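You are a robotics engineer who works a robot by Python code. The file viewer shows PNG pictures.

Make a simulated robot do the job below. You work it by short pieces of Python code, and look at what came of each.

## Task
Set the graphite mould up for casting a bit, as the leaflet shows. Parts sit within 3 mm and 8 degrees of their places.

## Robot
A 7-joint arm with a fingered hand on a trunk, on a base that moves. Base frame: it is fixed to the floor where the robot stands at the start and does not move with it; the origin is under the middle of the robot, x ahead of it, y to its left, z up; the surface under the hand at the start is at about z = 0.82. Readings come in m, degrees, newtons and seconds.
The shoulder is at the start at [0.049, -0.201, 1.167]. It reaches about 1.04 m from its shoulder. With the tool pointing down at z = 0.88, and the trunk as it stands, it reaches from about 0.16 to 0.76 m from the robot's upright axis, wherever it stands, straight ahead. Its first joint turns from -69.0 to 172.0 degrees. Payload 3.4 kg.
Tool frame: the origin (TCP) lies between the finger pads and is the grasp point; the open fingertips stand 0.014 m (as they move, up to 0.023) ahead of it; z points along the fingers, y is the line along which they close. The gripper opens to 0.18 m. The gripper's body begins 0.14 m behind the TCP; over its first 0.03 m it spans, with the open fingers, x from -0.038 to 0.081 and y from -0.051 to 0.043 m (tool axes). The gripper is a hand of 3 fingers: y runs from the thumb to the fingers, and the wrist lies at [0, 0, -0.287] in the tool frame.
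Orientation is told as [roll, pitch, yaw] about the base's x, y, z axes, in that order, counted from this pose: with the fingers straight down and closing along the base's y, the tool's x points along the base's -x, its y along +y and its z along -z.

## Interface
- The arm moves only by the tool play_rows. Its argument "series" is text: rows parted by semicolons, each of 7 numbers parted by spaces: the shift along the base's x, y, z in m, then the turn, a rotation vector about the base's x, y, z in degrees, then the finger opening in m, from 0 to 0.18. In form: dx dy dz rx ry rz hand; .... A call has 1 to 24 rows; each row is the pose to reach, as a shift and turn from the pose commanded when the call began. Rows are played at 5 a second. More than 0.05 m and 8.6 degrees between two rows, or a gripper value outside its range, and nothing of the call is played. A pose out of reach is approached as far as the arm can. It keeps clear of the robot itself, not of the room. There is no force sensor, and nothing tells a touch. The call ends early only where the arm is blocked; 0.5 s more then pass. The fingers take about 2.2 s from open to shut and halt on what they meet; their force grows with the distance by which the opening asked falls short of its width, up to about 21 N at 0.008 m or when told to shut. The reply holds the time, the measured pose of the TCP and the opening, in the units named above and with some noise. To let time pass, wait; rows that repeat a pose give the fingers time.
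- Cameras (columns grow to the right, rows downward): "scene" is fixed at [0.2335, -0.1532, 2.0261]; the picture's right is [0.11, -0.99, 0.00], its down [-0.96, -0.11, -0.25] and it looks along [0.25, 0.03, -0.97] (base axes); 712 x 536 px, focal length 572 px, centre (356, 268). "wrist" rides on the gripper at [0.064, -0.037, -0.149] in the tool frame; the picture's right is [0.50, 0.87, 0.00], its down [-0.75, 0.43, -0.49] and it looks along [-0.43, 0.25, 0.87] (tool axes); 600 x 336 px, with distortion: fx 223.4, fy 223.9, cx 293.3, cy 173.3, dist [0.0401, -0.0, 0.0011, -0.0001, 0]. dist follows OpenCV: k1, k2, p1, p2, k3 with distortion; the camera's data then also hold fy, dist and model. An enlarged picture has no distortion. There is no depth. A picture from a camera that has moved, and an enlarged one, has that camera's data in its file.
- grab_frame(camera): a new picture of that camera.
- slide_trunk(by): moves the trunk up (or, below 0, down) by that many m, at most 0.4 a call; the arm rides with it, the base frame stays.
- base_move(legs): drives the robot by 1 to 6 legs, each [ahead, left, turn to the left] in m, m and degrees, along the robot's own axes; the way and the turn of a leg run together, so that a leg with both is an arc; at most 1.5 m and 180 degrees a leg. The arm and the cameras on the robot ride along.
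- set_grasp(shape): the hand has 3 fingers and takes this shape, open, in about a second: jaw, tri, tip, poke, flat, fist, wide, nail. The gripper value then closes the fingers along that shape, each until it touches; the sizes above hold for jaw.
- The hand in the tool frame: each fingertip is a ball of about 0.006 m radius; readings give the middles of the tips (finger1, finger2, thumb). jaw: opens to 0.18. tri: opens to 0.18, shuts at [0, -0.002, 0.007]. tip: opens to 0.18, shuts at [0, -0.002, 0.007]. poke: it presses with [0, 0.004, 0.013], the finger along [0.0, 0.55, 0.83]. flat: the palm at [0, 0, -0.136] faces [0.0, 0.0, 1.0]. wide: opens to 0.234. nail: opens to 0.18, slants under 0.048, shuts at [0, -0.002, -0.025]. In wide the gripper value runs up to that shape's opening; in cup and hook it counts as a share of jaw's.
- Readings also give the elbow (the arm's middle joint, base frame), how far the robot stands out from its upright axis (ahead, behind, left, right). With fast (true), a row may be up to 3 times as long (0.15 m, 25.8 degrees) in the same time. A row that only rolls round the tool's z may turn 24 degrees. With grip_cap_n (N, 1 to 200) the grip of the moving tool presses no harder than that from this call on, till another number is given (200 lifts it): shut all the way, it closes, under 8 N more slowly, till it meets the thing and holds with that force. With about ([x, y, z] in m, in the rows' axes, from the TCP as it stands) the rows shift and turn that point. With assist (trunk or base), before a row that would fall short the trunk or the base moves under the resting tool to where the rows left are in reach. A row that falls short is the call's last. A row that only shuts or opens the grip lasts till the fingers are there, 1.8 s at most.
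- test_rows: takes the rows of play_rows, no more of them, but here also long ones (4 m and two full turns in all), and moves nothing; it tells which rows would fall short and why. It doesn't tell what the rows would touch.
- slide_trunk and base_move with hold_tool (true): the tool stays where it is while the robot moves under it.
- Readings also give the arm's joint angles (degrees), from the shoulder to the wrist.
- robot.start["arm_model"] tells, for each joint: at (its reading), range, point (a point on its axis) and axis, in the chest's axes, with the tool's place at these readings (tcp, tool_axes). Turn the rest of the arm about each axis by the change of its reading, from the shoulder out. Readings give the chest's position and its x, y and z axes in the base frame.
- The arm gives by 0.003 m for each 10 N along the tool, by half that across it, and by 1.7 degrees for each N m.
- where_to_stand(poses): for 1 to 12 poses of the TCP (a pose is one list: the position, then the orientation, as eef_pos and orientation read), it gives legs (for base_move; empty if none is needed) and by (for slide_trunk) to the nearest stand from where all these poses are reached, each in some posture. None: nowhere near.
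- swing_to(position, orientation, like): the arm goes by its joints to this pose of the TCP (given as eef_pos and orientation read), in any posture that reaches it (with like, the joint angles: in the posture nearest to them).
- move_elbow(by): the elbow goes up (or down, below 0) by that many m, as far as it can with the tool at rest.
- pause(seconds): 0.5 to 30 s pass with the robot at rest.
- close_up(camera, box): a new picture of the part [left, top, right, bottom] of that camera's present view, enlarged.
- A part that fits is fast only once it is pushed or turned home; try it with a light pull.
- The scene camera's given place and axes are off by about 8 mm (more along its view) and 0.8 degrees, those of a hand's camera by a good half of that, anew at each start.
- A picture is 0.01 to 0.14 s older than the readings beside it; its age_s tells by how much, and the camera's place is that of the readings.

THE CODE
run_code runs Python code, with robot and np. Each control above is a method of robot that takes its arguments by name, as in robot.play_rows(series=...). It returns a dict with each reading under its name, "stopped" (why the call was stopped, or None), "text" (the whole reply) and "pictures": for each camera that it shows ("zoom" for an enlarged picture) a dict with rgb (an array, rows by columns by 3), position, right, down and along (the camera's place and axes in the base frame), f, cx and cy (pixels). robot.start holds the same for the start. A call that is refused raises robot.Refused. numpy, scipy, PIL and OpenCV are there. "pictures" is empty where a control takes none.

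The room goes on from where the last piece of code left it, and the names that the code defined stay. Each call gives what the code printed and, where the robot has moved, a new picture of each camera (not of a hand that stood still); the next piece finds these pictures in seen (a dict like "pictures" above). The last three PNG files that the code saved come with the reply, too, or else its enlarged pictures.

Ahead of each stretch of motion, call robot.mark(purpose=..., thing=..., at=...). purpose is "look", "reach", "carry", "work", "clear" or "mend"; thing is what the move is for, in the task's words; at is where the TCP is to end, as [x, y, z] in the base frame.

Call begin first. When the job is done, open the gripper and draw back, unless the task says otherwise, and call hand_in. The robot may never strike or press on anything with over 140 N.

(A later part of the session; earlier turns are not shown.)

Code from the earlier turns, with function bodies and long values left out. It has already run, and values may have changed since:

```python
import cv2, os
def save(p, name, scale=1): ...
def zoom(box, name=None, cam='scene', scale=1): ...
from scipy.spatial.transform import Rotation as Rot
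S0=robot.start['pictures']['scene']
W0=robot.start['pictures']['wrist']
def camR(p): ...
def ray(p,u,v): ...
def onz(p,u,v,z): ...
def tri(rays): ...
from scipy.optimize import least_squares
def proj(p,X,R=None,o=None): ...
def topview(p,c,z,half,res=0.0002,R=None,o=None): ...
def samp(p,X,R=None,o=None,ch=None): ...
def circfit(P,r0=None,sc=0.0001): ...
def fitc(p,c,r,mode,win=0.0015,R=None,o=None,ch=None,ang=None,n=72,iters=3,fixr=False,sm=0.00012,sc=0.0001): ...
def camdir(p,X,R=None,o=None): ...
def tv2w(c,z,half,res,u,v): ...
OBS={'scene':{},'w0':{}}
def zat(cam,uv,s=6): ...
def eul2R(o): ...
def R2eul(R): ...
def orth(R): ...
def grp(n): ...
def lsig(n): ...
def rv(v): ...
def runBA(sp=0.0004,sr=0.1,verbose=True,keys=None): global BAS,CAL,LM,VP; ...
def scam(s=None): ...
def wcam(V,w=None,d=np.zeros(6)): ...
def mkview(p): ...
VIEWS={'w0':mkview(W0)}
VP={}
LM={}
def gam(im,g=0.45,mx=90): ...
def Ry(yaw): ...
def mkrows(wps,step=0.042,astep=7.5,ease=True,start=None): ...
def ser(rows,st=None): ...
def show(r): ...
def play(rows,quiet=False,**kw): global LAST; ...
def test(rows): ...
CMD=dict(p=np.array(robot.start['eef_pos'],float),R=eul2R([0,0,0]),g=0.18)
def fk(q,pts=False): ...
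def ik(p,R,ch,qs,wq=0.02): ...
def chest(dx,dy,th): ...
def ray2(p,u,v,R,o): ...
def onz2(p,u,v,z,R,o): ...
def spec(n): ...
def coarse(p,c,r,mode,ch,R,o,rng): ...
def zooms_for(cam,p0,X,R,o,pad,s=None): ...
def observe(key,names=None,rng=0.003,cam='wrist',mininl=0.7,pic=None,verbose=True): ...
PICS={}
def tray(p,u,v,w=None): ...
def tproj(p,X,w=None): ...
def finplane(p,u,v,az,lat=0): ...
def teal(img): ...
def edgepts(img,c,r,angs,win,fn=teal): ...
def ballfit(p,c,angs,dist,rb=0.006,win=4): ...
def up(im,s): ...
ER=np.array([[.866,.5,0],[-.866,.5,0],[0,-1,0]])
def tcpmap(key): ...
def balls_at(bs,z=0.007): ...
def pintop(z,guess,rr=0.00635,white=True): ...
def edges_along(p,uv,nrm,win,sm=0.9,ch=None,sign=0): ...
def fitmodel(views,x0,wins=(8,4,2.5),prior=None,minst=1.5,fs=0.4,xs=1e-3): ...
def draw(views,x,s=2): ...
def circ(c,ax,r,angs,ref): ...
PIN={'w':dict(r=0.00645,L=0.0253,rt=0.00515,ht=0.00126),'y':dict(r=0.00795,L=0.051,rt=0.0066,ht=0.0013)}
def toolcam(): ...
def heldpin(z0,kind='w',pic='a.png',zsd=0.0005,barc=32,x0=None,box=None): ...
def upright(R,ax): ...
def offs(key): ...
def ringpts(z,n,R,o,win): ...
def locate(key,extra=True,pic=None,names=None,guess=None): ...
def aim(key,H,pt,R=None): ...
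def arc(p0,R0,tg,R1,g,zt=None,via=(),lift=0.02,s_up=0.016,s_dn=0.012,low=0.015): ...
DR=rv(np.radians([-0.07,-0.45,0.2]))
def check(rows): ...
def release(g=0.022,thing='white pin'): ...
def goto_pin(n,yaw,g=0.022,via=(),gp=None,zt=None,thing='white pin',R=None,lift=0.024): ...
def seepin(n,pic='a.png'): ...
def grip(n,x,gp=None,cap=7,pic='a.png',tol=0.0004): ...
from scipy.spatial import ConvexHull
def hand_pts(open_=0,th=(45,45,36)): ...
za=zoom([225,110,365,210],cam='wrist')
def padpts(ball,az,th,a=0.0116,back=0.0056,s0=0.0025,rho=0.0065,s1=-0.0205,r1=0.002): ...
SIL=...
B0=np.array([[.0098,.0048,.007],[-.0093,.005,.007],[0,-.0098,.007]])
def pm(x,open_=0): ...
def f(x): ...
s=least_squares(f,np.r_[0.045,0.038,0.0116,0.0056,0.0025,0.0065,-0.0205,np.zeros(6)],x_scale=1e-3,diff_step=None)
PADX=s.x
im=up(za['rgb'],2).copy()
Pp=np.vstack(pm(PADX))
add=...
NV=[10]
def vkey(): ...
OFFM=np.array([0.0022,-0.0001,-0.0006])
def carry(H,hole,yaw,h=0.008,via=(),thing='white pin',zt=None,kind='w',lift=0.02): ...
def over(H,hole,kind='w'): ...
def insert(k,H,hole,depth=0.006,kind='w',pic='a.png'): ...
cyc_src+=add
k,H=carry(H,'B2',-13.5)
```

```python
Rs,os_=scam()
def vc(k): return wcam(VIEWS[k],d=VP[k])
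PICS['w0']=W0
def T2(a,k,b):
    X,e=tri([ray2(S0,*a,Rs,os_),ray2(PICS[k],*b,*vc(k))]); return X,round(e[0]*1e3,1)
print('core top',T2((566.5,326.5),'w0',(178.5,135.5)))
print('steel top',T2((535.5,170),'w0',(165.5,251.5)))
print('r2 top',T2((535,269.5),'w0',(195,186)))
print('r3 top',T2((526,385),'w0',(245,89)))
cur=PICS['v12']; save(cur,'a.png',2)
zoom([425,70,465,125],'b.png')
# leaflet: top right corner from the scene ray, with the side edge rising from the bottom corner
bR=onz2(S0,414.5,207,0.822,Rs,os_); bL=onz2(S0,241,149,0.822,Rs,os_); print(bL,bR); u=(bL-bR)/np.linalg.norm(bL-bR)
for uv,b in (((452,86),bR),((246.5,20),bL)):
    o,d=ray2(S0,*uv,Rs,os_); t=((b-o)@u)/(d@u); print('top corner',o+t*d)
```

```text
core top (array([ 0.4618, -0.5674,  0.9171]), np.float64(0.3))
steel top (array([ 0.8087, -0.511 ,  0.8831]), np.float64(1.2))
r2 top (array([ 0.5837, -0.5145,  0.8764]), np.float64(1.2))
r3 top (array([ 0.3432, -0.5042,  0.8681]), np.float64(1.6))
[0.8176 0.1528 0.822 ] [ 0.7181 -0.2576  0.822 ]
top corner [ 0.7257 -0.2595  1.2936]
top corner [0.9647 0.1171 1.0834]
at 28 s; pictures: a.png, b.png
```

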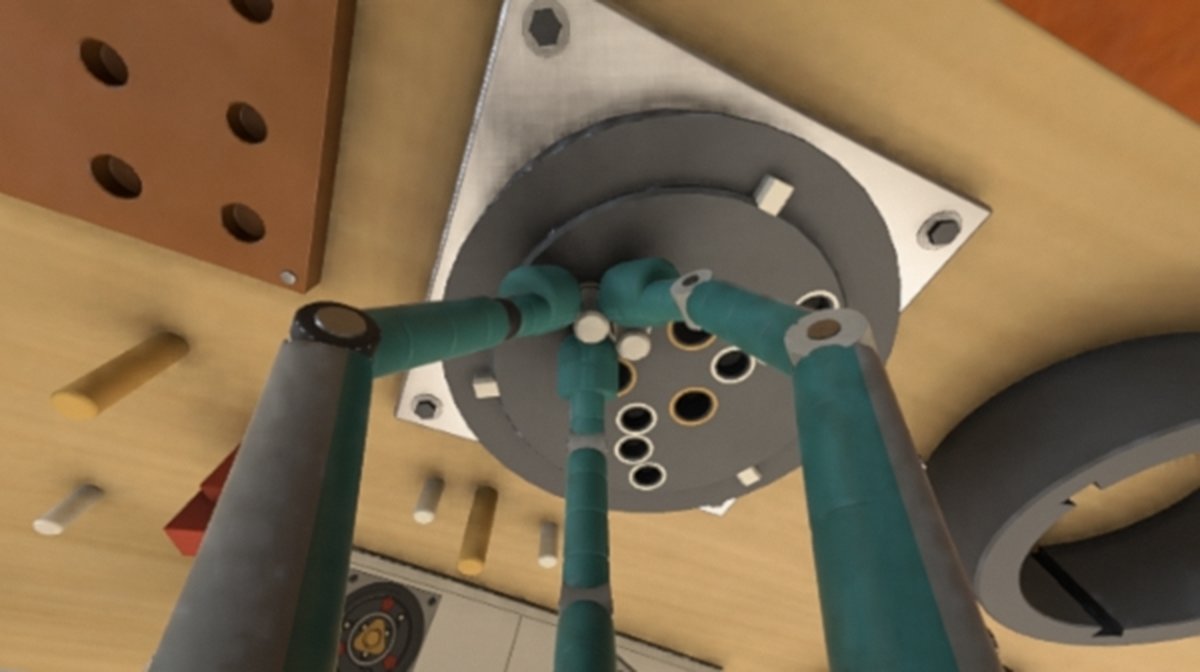

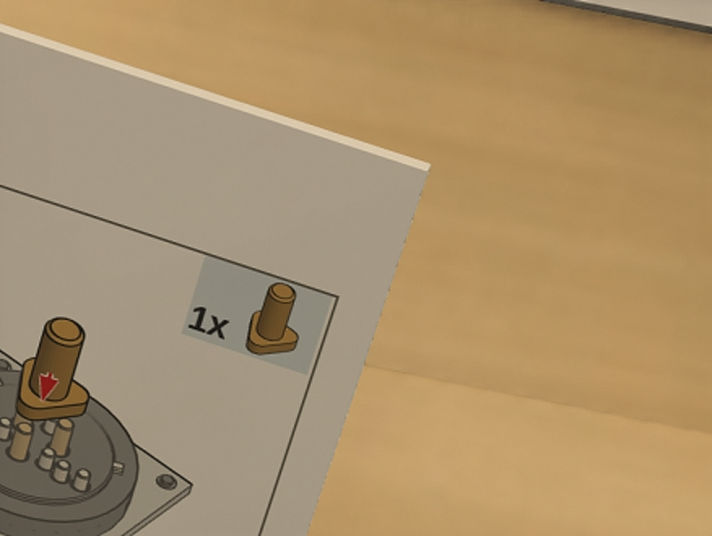

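```python
OFF=np.array([0.0015,0.0002,-0.0006]); OFFM=np.array([0.0013,0.0005,-0.001]); DR=rv(np.radians([-0.1,-0.3,0.1]))
exec(cyc_src[cyc_src.index('def grip'):cyc_src.index('NV=[10]')].replace("heldpin(x[2]-0.0003,n[0],pic=pic)","heldpin(x[2]-0.0004,n[0],pic=pic,zsd=0.0001)"))
del OBS['scene']['w9']; observe('scene',['w9'],cam='scene',rng=0.003); runBA(sp=0.0008,verbose=False) if False else None
Rs,os_=scam(); v=Rs@np.r_[OBS['scene']['w9'],1]; LM['w9']=os_+v*(LM['w4'][2]-os_[2])/v[2]; print(LM['w9'])
release()
goto_pin('w9',-5,zt=0.962)
x=seepin('w9')
zoom([270,255,350,320],'c.png',scale=1.0)
```

```text
w9(-0.0,-0.1) 
[ 0.4325 -0.6546  0.8462]
t 34.5 pos [0.4335, -0.6554, 0.8468] err [-0.4  0.2 -0.8] ori [0.1, -0.1, -5.0] w 0.0238 stopped None
rows 22 q [66.0, 88.5, -68.8, 72.9, -88.8, 82.8, 79.1]
pin in tool [0.4936 0.8583 1.6543] expected [0.  1.2 2. ] [(41, 41, 0.04), (35, 41, 0.18), (34, 34, 0.18)]
at 34 s; pictures: scene, wrist, a.png, c.png
```

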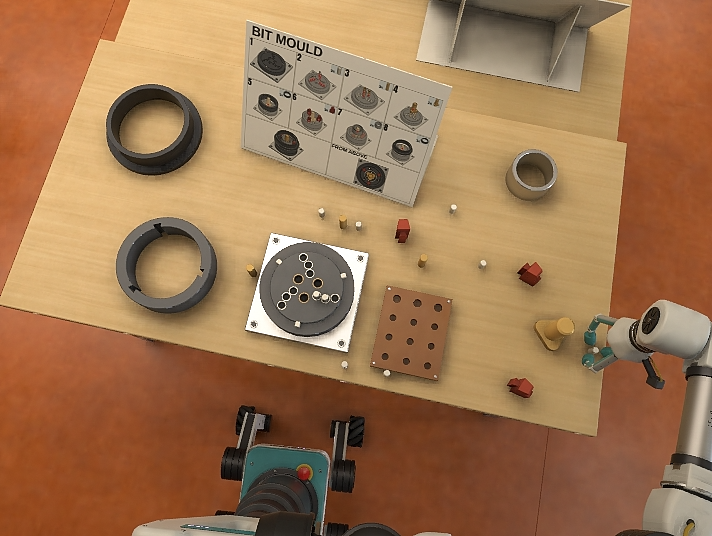

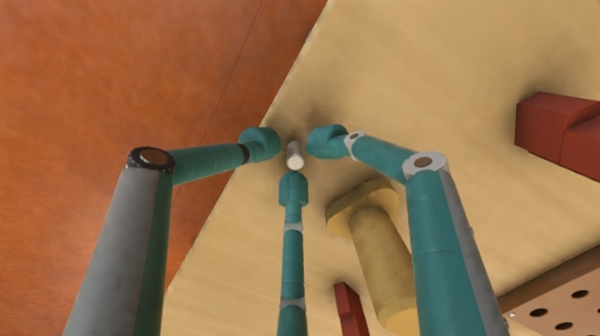

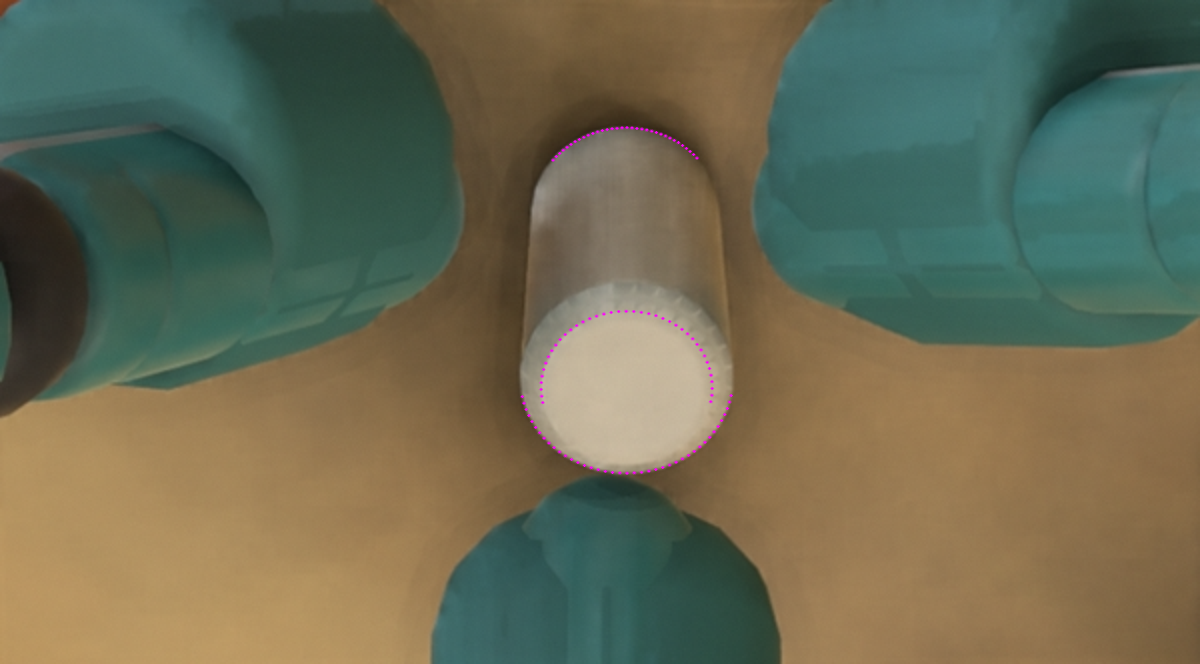

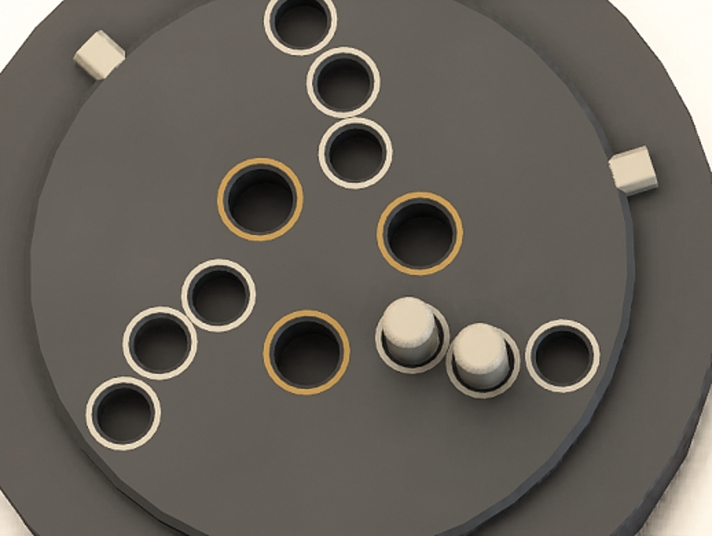

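```python
SN={}
def snap(name,box,pic=None):
    z=zoom(box,pic,cam='wrist',scale=2); SN[name]=dict(z=z,cmd=dict(CMD),V=mkview(z)); return z
snap('core_a',[290,170,470,336],'b.png'); snap('r3_a',[490,80,600,190],'c.png')
H=grip('w9',x,tol=0.0007)
k,H=carry(H,'B3',10.3,zt=0.968)
```

```text
t 35.9 pos [0.4334, -0.6553, 0.8468] err [-0.5  0.3 -0.8] ori [0.1, -0.1, -5.0] w 0.0112 stopped None
[[0.009, 0.0043, 0.0069], [-0.0089, 0.0057, 0.0061], [-0.0001, -0.0115, 0.0061]]
held: top [-0.0784 -0.1246  0.927 ] bottom [ 0.196  -0.2355 27.4853] tilt [ 0.592  -0.2394] [(41, 41, 0.19), (33, 33, 0.01), (37, 41, 0.21)]
t 40.6 pos [0.4805, -0.1035, 0.9077] err [-0.8  0.9  1.6] ori [0.4, -0.8, 10.2] w 0.0113 stopped None
rows 20 q [84.3, 41.3, -75.4, 106.4, -95.7, 98.9, 143.3]
locate v13 {'A3': 21, 'A2': 23, 'A1': 47, 'YC': 72, 'YA': 30, 'C1': 68, 'B1': 22, 'YB': 72, 'C2': 68, 'C3': 26, 'B3': 20} med 0.048 d [-0.1143 -0.5877 -0.2648] [-0.1518  0.0232  0.0127] sd [0.0596 0.0553 0.1552]
held: top [-0.4863 -0.6552  0.6793] bottom [-0.1216 -0.4806 27.2362] tilt [0.7866 0.3767] [(41, 41, 0.04), (33, 33, 0.02), (34, 41, 0.22)]
off [ 1.1498 -0.1695 -1.8081] [-0.2336 -0.3093  0.1291] bottom rel hole [0.4997 0.547  9.0587] axis [-0.3105  0.705 ]
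at 41 s; pictures: scene, wrist, b.png, c.png, a.png
```

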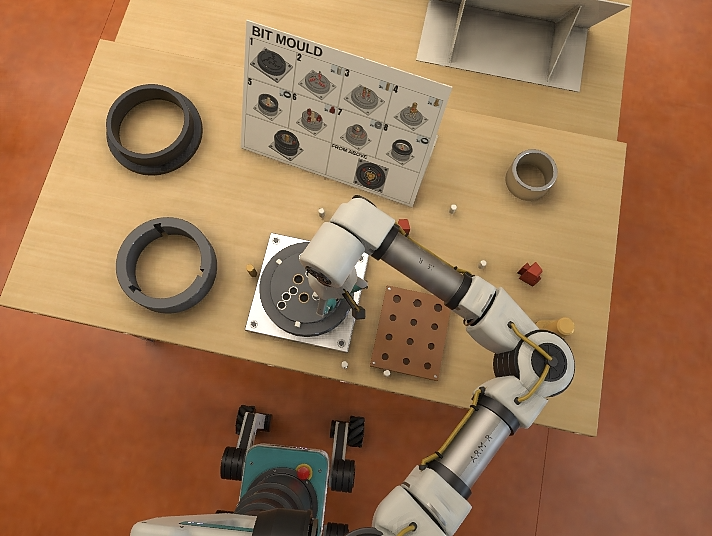

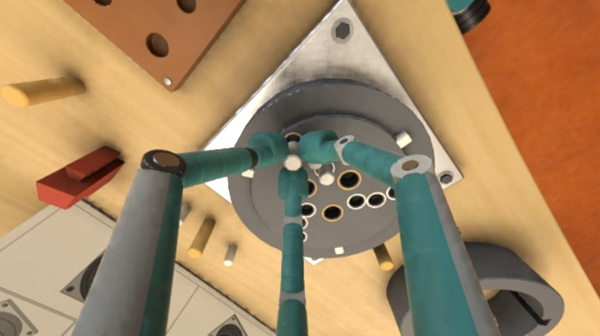

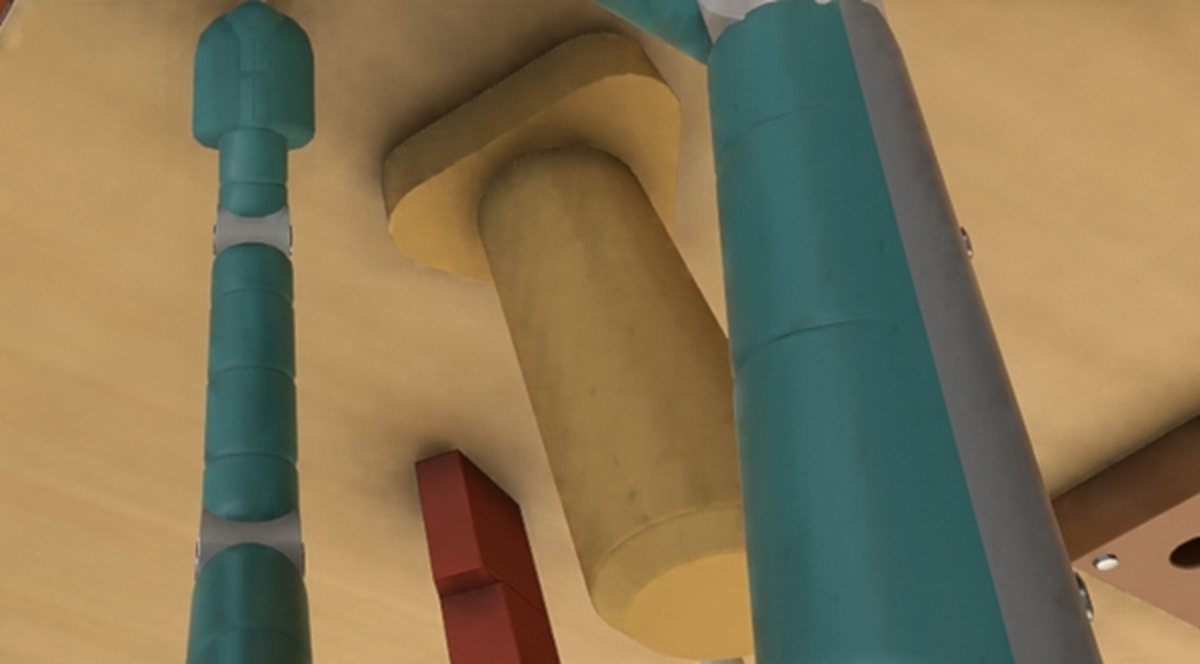

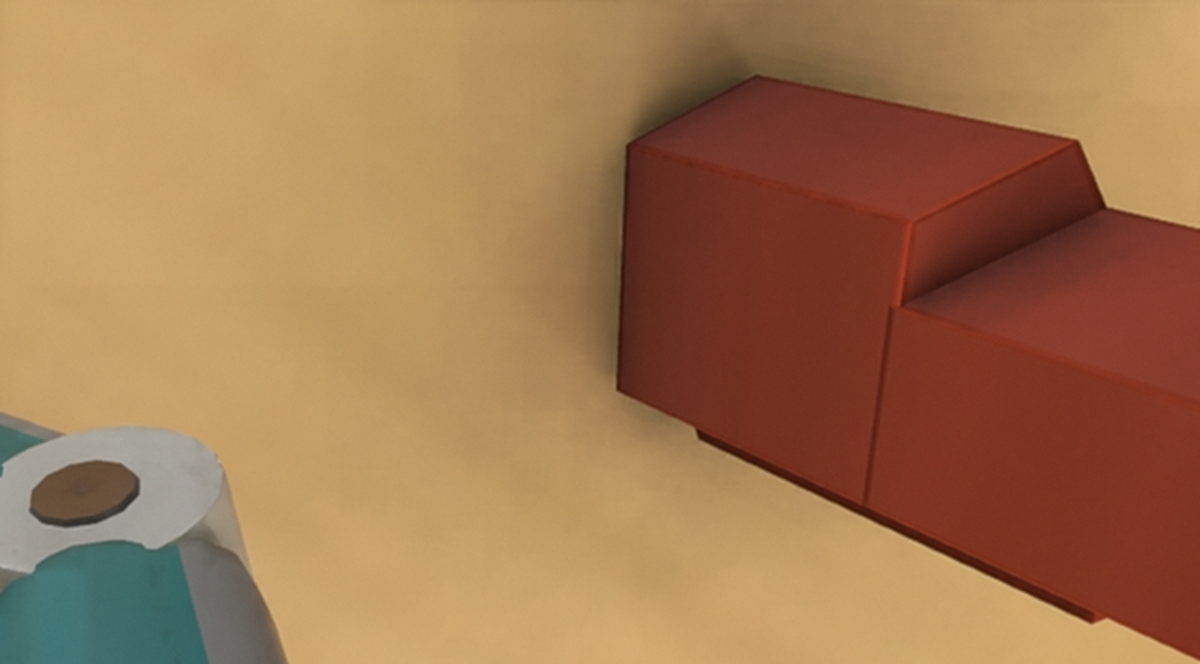

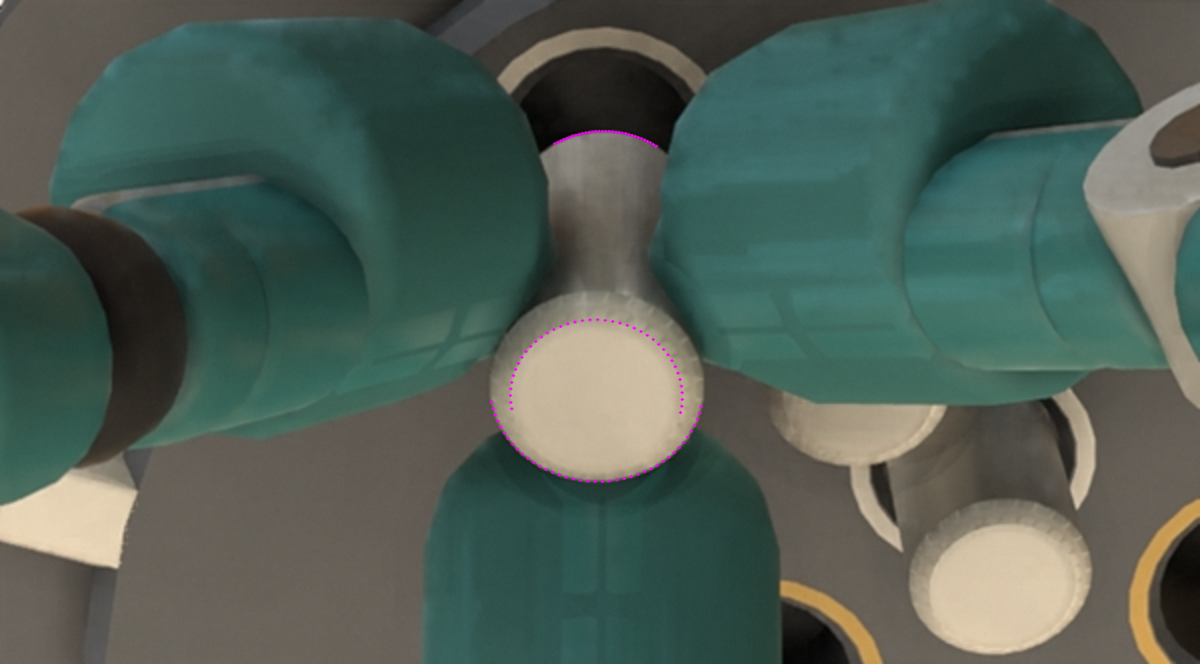

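```python
insert(k,H,'B3',depth=0.005)
```

```text
t 42.3 pos [0.481, -0.1053, 0.892] err [ 0.2 -0.3 -0. ] ori [0.0, -0.7, 10.3] w 0.0113 stopped None
locate v14 {'A3': 22, 'A2': 24, 'A1': 47, 'YC': 72, 'YA': 39, 'C1': 68, 'B1': 35, 'YB': 72, 'C2': 68, 'C3': 14, 'B2': 13} med 0.049 d [-0.2484 -0.7044  0.6499] [-0.0263 -0.0062 -0.0648] sd [0.0561 0.0581 0.128 ]
top in tool moved [ 0.1397 -0.0709  0.    ] off [ 1.8604  0.2346 -1.2123] top rel hole [-0.6914 -0.8307 20.9648] depth 5.6
at 42 s; pictures: scene, wrist, a.png
```

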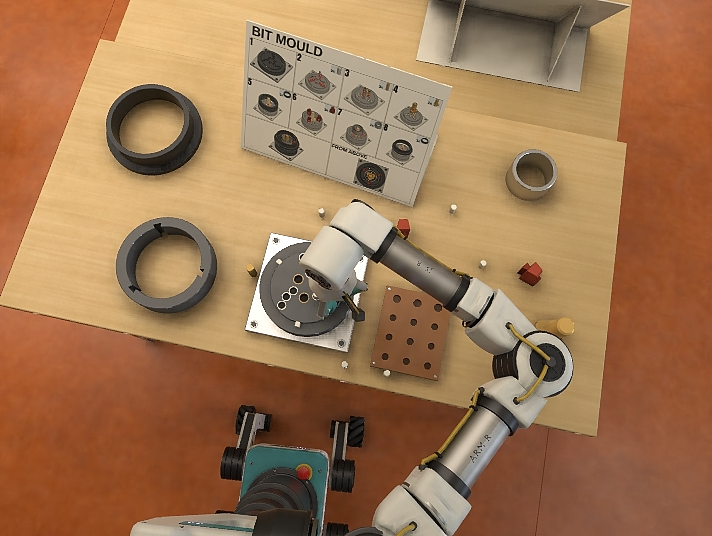

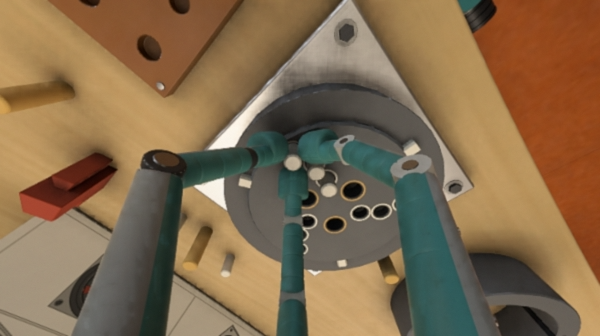

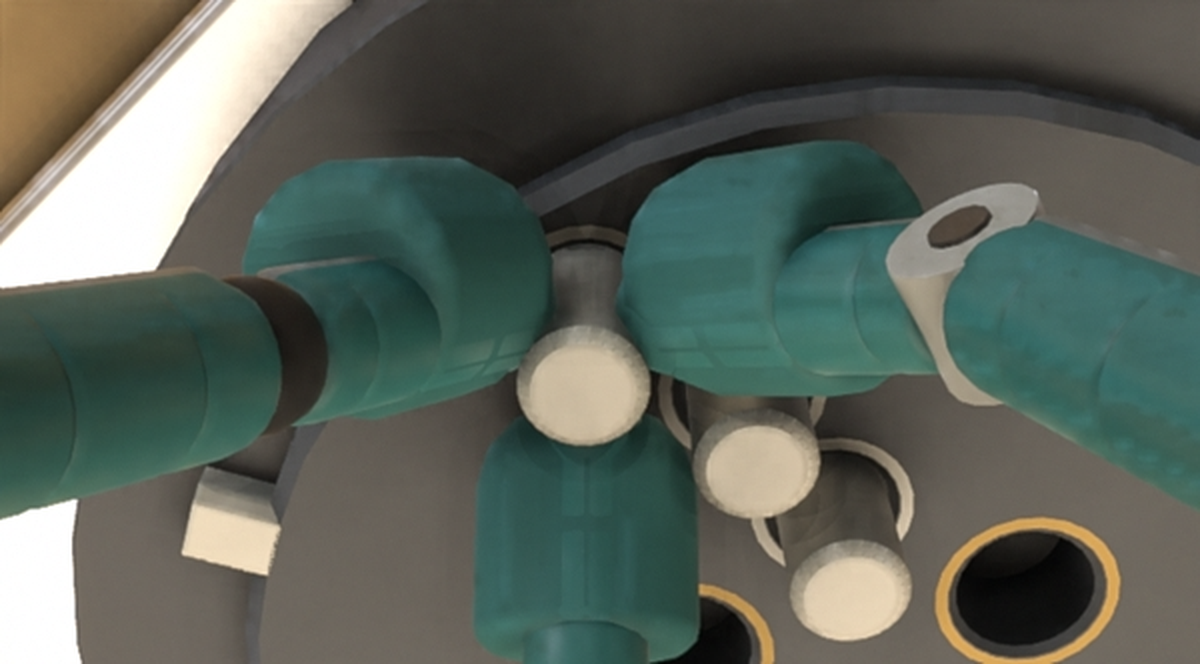

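```python
src=add[add.index('def insert'):].replace("aim(k,H,LM[hole],","aim(k,H,LM[hole]+[0.0004,0.00025,0],"); exec(src)
OFFM=np.array([0.0013,0.0003,-0.0013])
release()
goto_pin('w4',28)
x=seepin('w4')
zoom([270,255,350,320],'c.png',scale=1.0)
```

```text
t 46.7 pos [0.5976, -0.4145, 0.8483] err [-0.  -0.1  0.7] ori [-0.2, -0.2, 28.0] w 0.0233 stopped None
rows 14 q [80.0, 60.6, -75.2, 74.5, -97.7, 89.9, 74.9]
pin in tool [-0.4493  1.0848  2.255 ] expected [0.  1.2 2. ] [(41, 41, 0.19), (35, 41, 0.2), (34, 34, 0.2)]
at 47 s; pictures: scene, wrist, a.png, c.png
```

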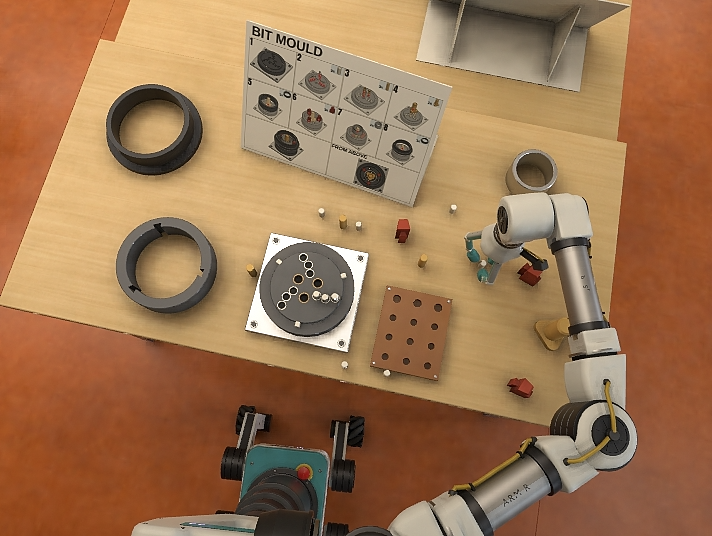

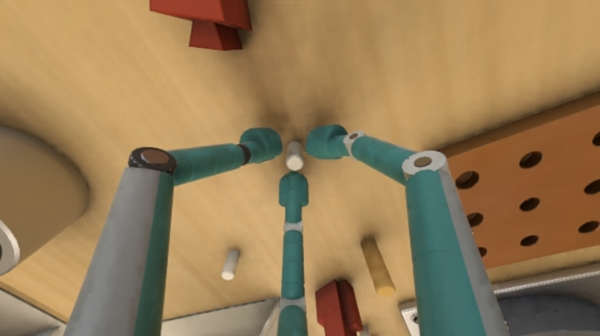

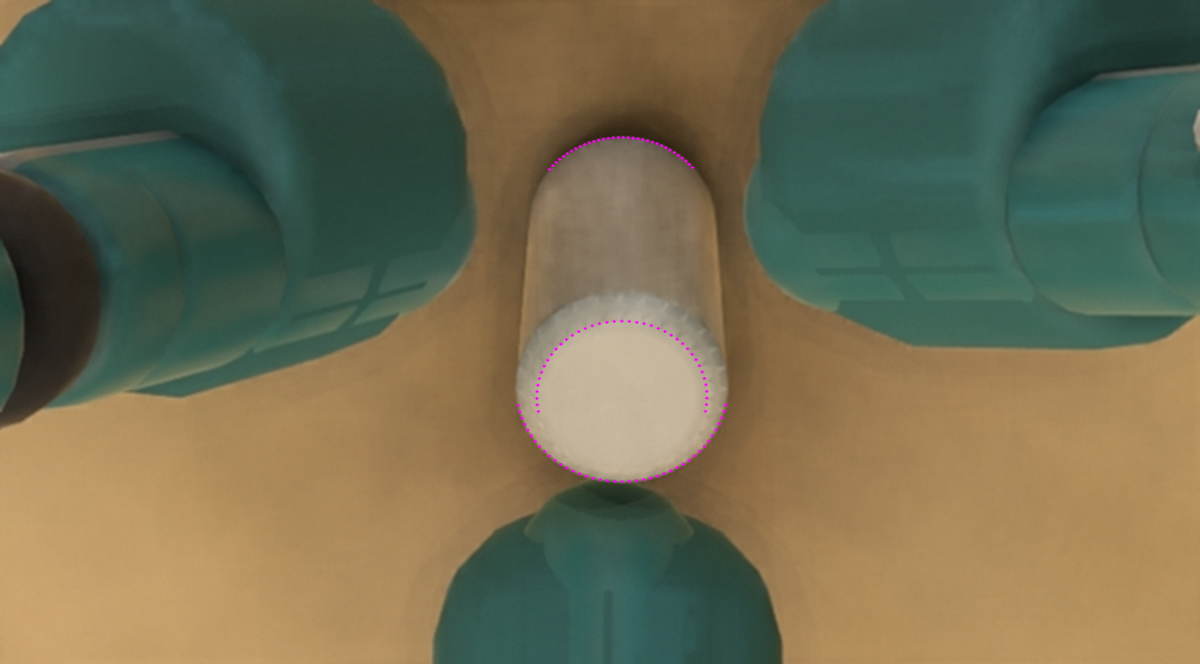

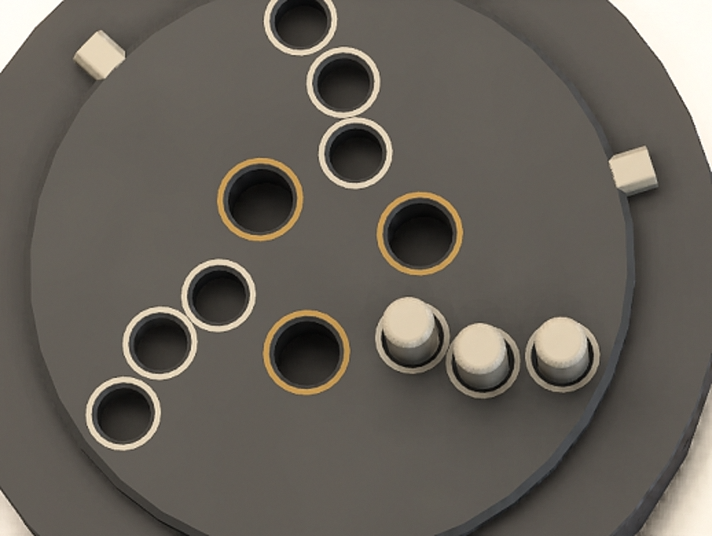

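```python
snap('r2_a',[140,0,270,70]); snap('r1_a',[290,270,390,336])
H=grip('w4',x,tol=0.0007)
k,H=carry(H,'C3',50)
```

```text
t 48.0 pos [0.5974, -0.4146, 0.8482] err [-0.2 -0.2  0.6] ori [-0.2, -0.2, 28.0] w 0.0115 stopped None
[[0.0092, 0.0047, 0.0071], [-0.0089, 0.0047, 0.0069], [-0.0002, -0.011, 0.006]]
held: top [-0.1209 -0.5171  1.6995] bottom [ 0.0636 -0.8534 28.2567] tilt [ 0.3979 -0.7254] [(41, 41, 0.18), (33, 33, 0.01), (40, 41, 0.2)]
t 51.9 pos [0.4541, 0.004, 0.9067] err [-0.8  1.   0.1] ori [1.0, -0.7, 49.9] w 0.0125 stopped None
rows 16 q [85.8, 26.9, -78.1, 103.8, -95.3, 98.7, 115.8]
locate v15 {'A3': 72, 'A2': 68, 'A1': 68, 'YC': 72, 'YA': 72, 'C1': 55, 'YB': 72, 'B1': 41, 'C3': 19, 'B2': 41} med 0.05 d [-1.74    1.0215  0.7587] [0.0074 0.0221 0.036 ] sd [0.0329 0.0545 0.1145]
held: top [-0.4017 -0.3089  1.1719] bottom [-0.0401 -1.1046 27.7175] tilt [ 0.7802 -1.7164] [(41, 41, 0.18), (33, 33, 0.04), (36, 41, 0.2)]
off [ 1.4361  0.7909 -0.3122] [-0.2804 -0.387   0.2776] bottom rel hole [ 0.0829 -0.4952  7.547 ] axis [ 0.424  -0.7515]
at 52 s; pictures: scene, wrist, a.png
```

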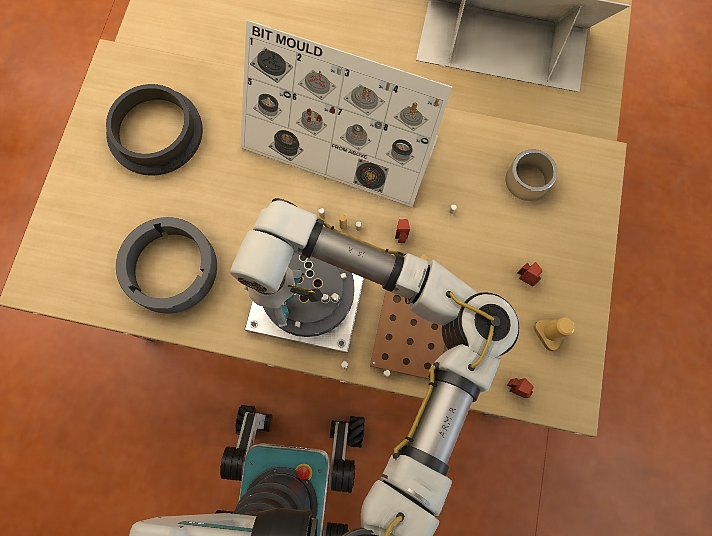

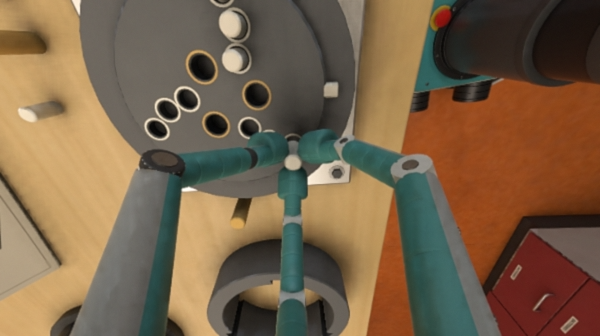

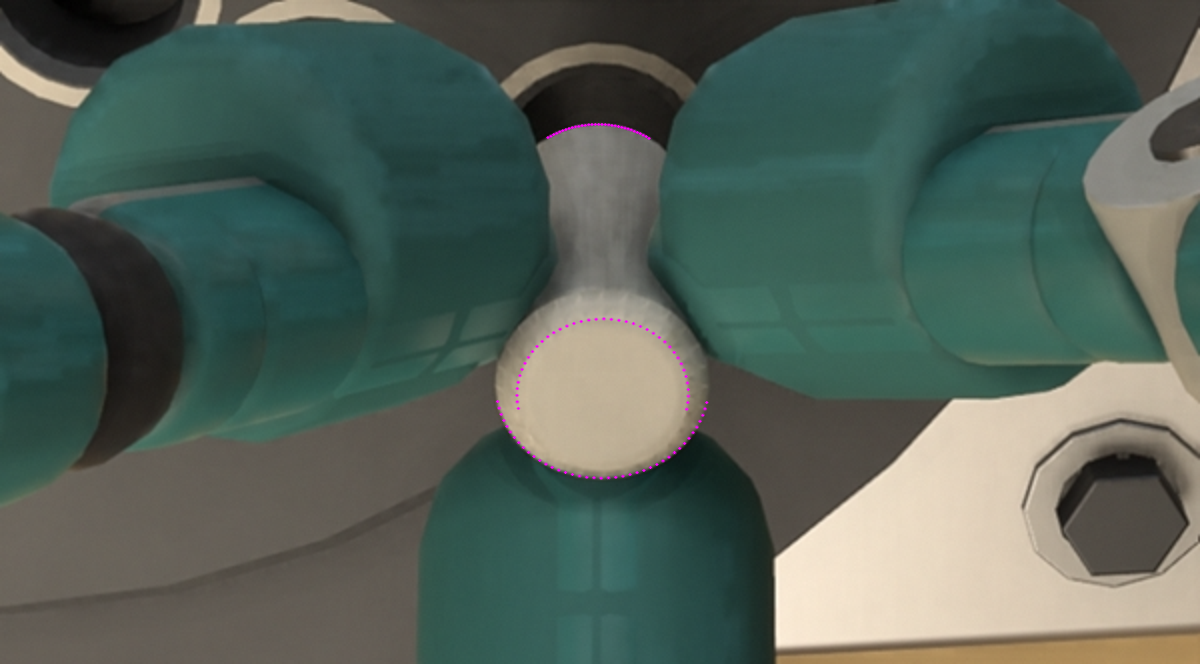

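```python
exec(add[add.index('def over'):add.index('def insert')].replace("zsd=0.0002","zsd=0.00004"))
insert(k,H,'C3',depth=0.006)
```

```text
t 54.0 pos [0.4565, 0.0045, 0.893] err [ 1.3  0.8 -0. ] ori [0.4, -0.7, 49.9] w 0.0126 stopped None
locate v16 {'A3': 72, 'A2': 68, 'A1': 68, 'YC': 72, 'YA': 72, 'C1': 50, 'YB': 72, 'B1': 41, 'B2': 41, 'C3': 8} med 0.05 d [-1.2978  1.4594  0.6599] [ 0.0554 -0.014  -0.1048] sd [0.0313 0.0467 0.1171]
top in tool moved [-0.0685  0.055   0.    ] off [ 0.9409  1.3082 -0.6328] top rel hole [ 0.7108  0.1599 20.8817] depth 5.7
at 54 s; pictures: scene, wrist, a.png
```

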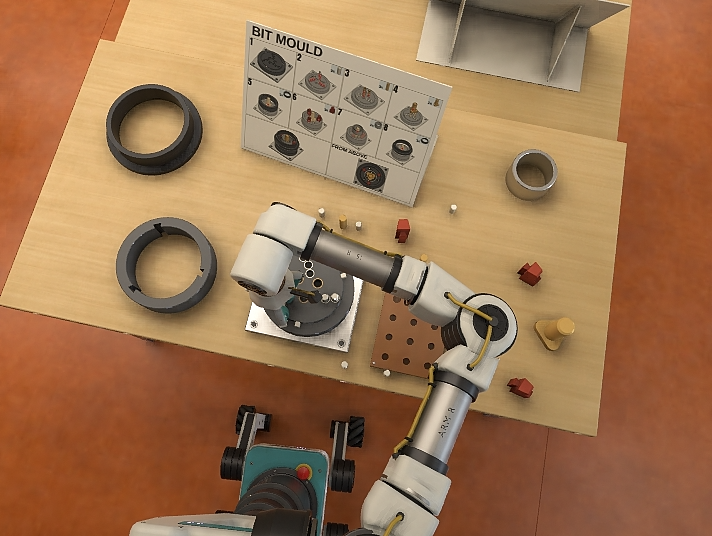

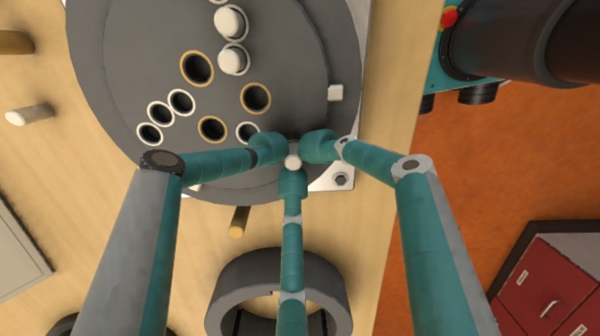

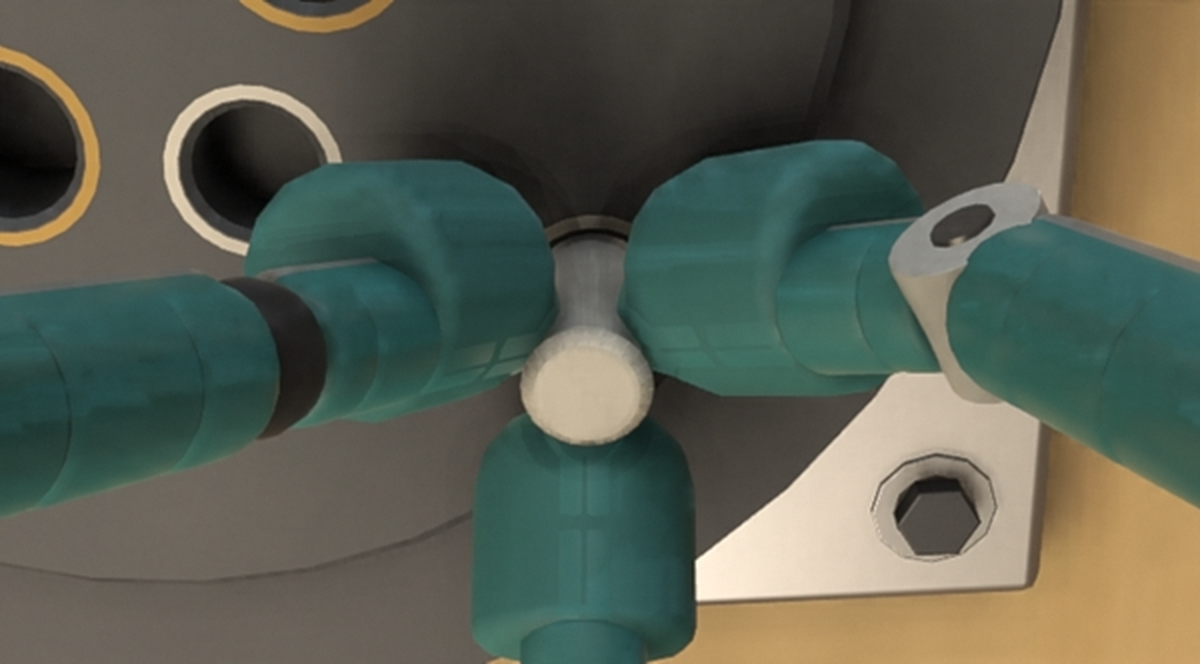

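```python
exec(add[add.index('def insert'):])
GP=np.array([0,0.0008,0.002])
release()
goto_pin('w3',70,via=[(0.63,-0.27)])
x=seepin('w3')
zoom([270,255,350,320],'c.png',scale=1.0)
```

```text
t 59.4 pos [0.7237, -0.3418, 0.8463] err [ 4.   0.5 -1.3] ori [-0.2, 0.0, 70.1] w 0.021 stopped None
rows 17 q [85.4, 37.0, -76.6, 43.7, -101.1, 89.8, 25.9]
pin in tool [0.3783 3.2425 0.1937] expected [0.  0.8 2. ] [(41, 41, 0.19), (38, 41, 0.4), (34, 34, 0.21)]
at 59 s; pictures: scene, wrist, a.png, c.png
```

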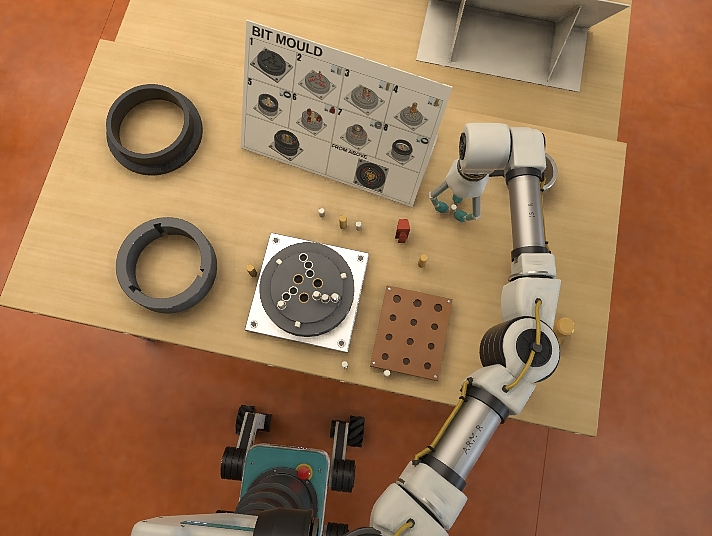

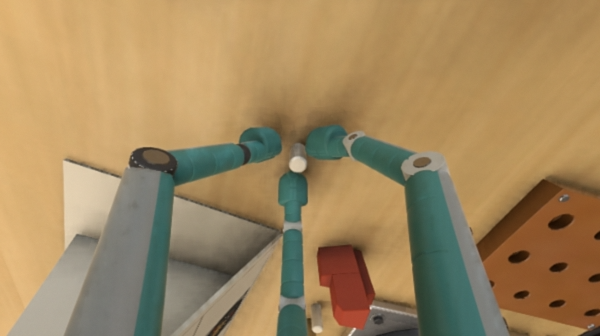

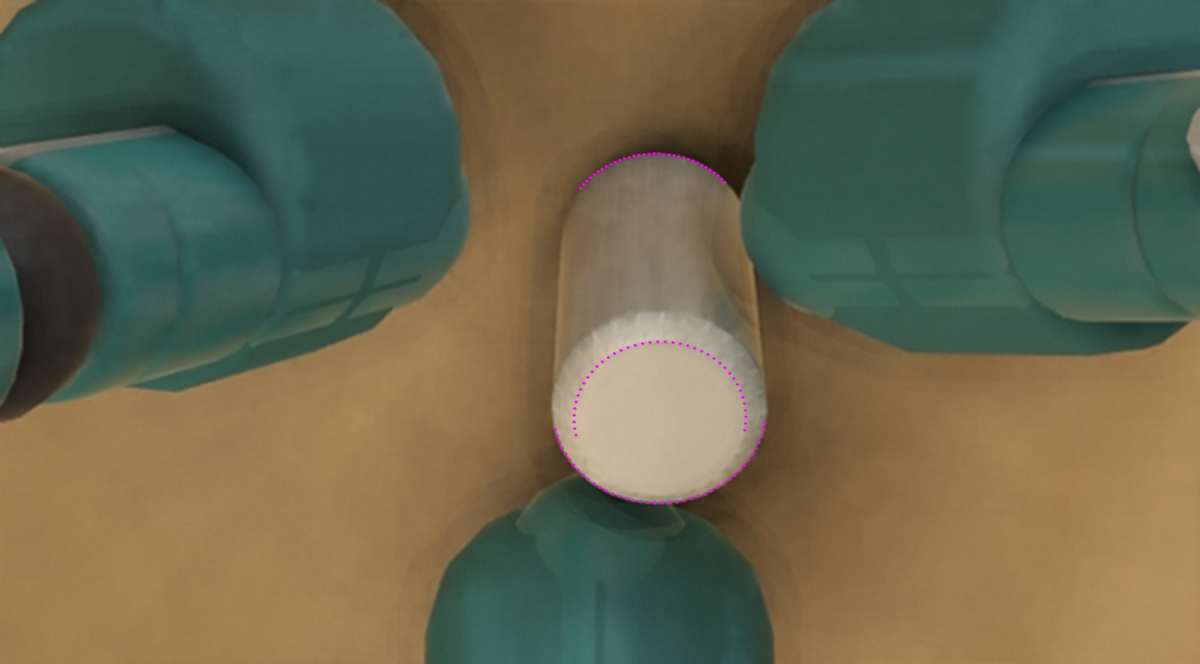

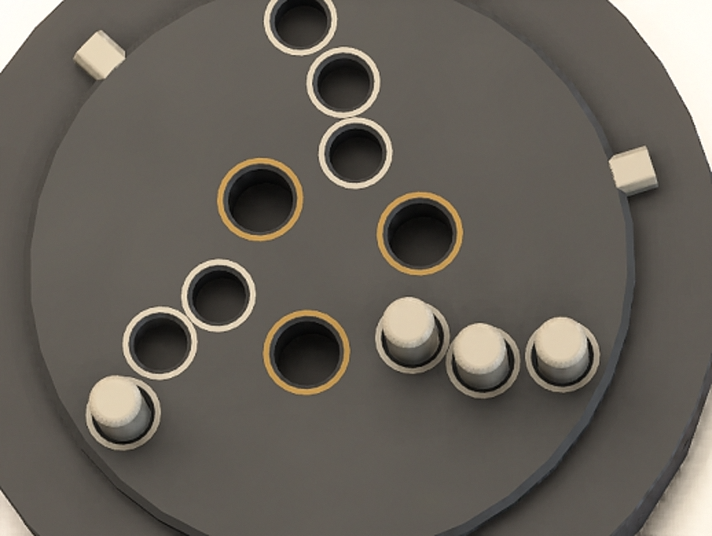

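```python
snap('r1_b',[295,235,415,336])
def nudge(x,gp=None,g=None):
    gp=GP if gp is None else gp; d=CMD['R']@(x-gp); r=play([(CMD['p']+d,CMD['R'],CMD['g'] if g is None else g)]); return d
d=nudge(x); print(d*1e3)
OFF0=OFF.copy(); OFF=OFF+d
x=seepin('w3'); OFF=OFF0
```

```text
t 60.0 pos [0.7182, -0.3416, 0.8481] err [ 0.9  0.2 -1.3] ori [-0.3, 0.0, 70.1] w 0.021 stopped None
[-2.4349  0.4788  1.7927]
pin in tool [-0.6173  0.133   2.6078] expected [-0.   0.8  2. ] [(41, 41, 0.03), (39, 41, 0.37), (34, 34, 0.2)]
at 60 s; pictures: scene, wrist, a.png
```

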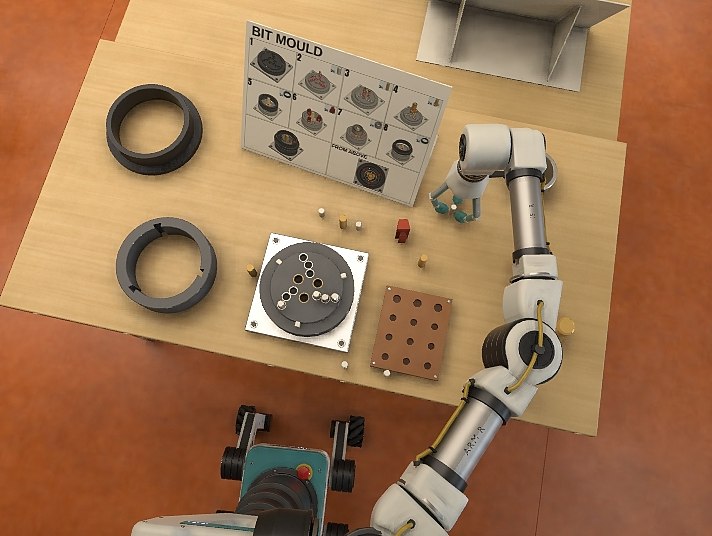

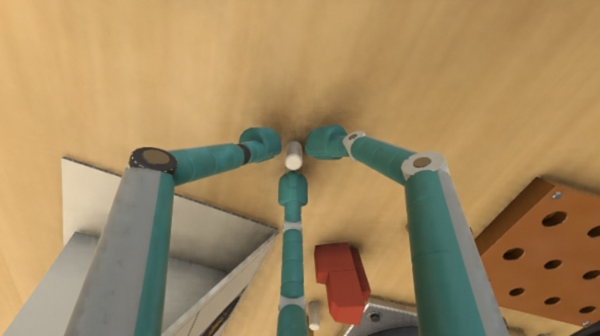

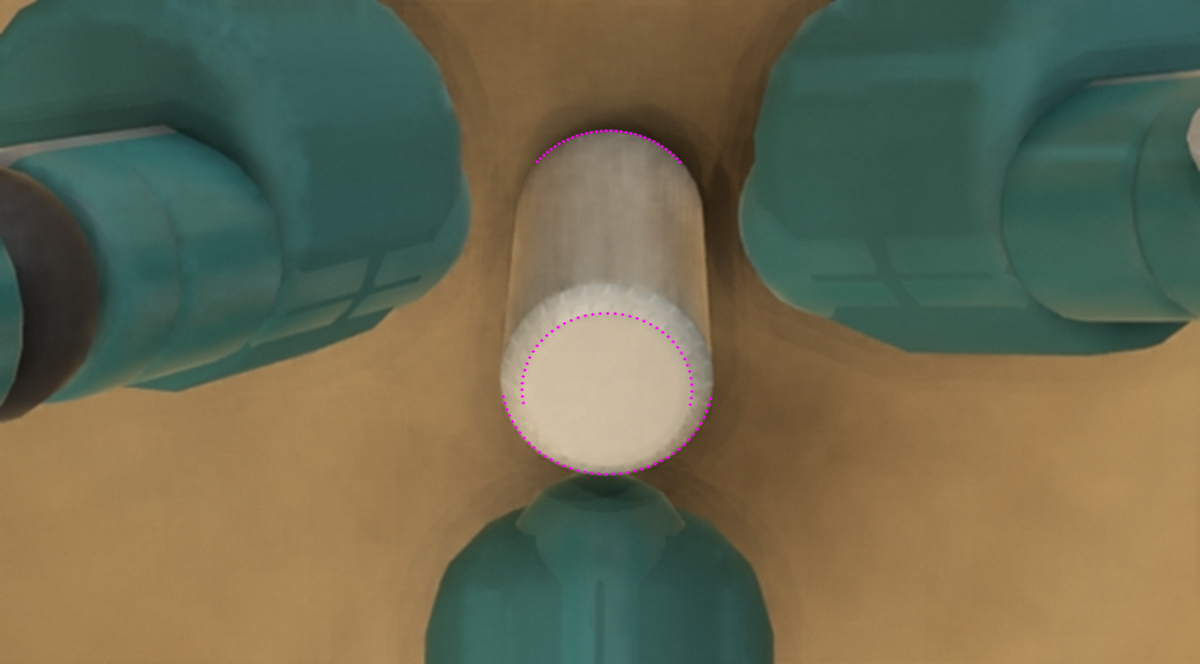

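```python
H=grip('w3',x,tol=0.001)
k,H=carry(H,'C2',70.4,via=[(0.63,-0.27)])
```

```text
t 61.2 pos [0.7174, -0.3428, 0.8479] err [ 0.1 -1.  -1.5] ori [-0.2, 0.0, 70.1] w 0.0108 stopped None
[[0.0102, 0.0063, 0.0069], [-0.0089, 0.0046, 0.0073], [-0.0002, -0.01, 0.0071]]
held: top [0.4322 0.6841 1.949 ] bottom [ 0.7003  0.0067 28.499 ] tilt [ 0.5784 -1.4612] [(41, 41, 0.06), (33, 33, 0.02), (41, 41, 0.2)]
t 65.4 pos [0.4743, -0.005, 0.9057] err [-0.7 -1.2 -1.1] ori [1.4, -0.9, 70.2] w 0.0108 stopped None
rows 16 q [86.5, 27.5, -78.5, 99.9, -94.4, 98.1, 91.2]
locate v17 {'A3': 72, 'A2': 68, 'A1': 68, 'YC': 72, 'YA': 72, 'C1': 51, 'YB': 72, 'B1': 38, 'B2': 40, 'C2': 15} med 0.05 d [-1.7966  0.8875  0.4561] [-0.016   0.0183 -0.0217] sd [0.0407 0.0523 0.0904]
held: top [0.3485 0.3876 1.9285] bottom [ 0.6649 -0.1665 28.4808] tilt [ 0.6826 -1.1954] [(41, 41, 0.2), (33, 33, 0.05), (40, 41, 0.2)]
off [ 0.389   1.4007 -0.1824] [-0.176  -0.2726  0.3276] bottom rel hole [ 1.0994 -1.0857  6.896 ] axis [-0.2581  0.0676]
at 65 s; pictures: scene, wrist, a.png
```

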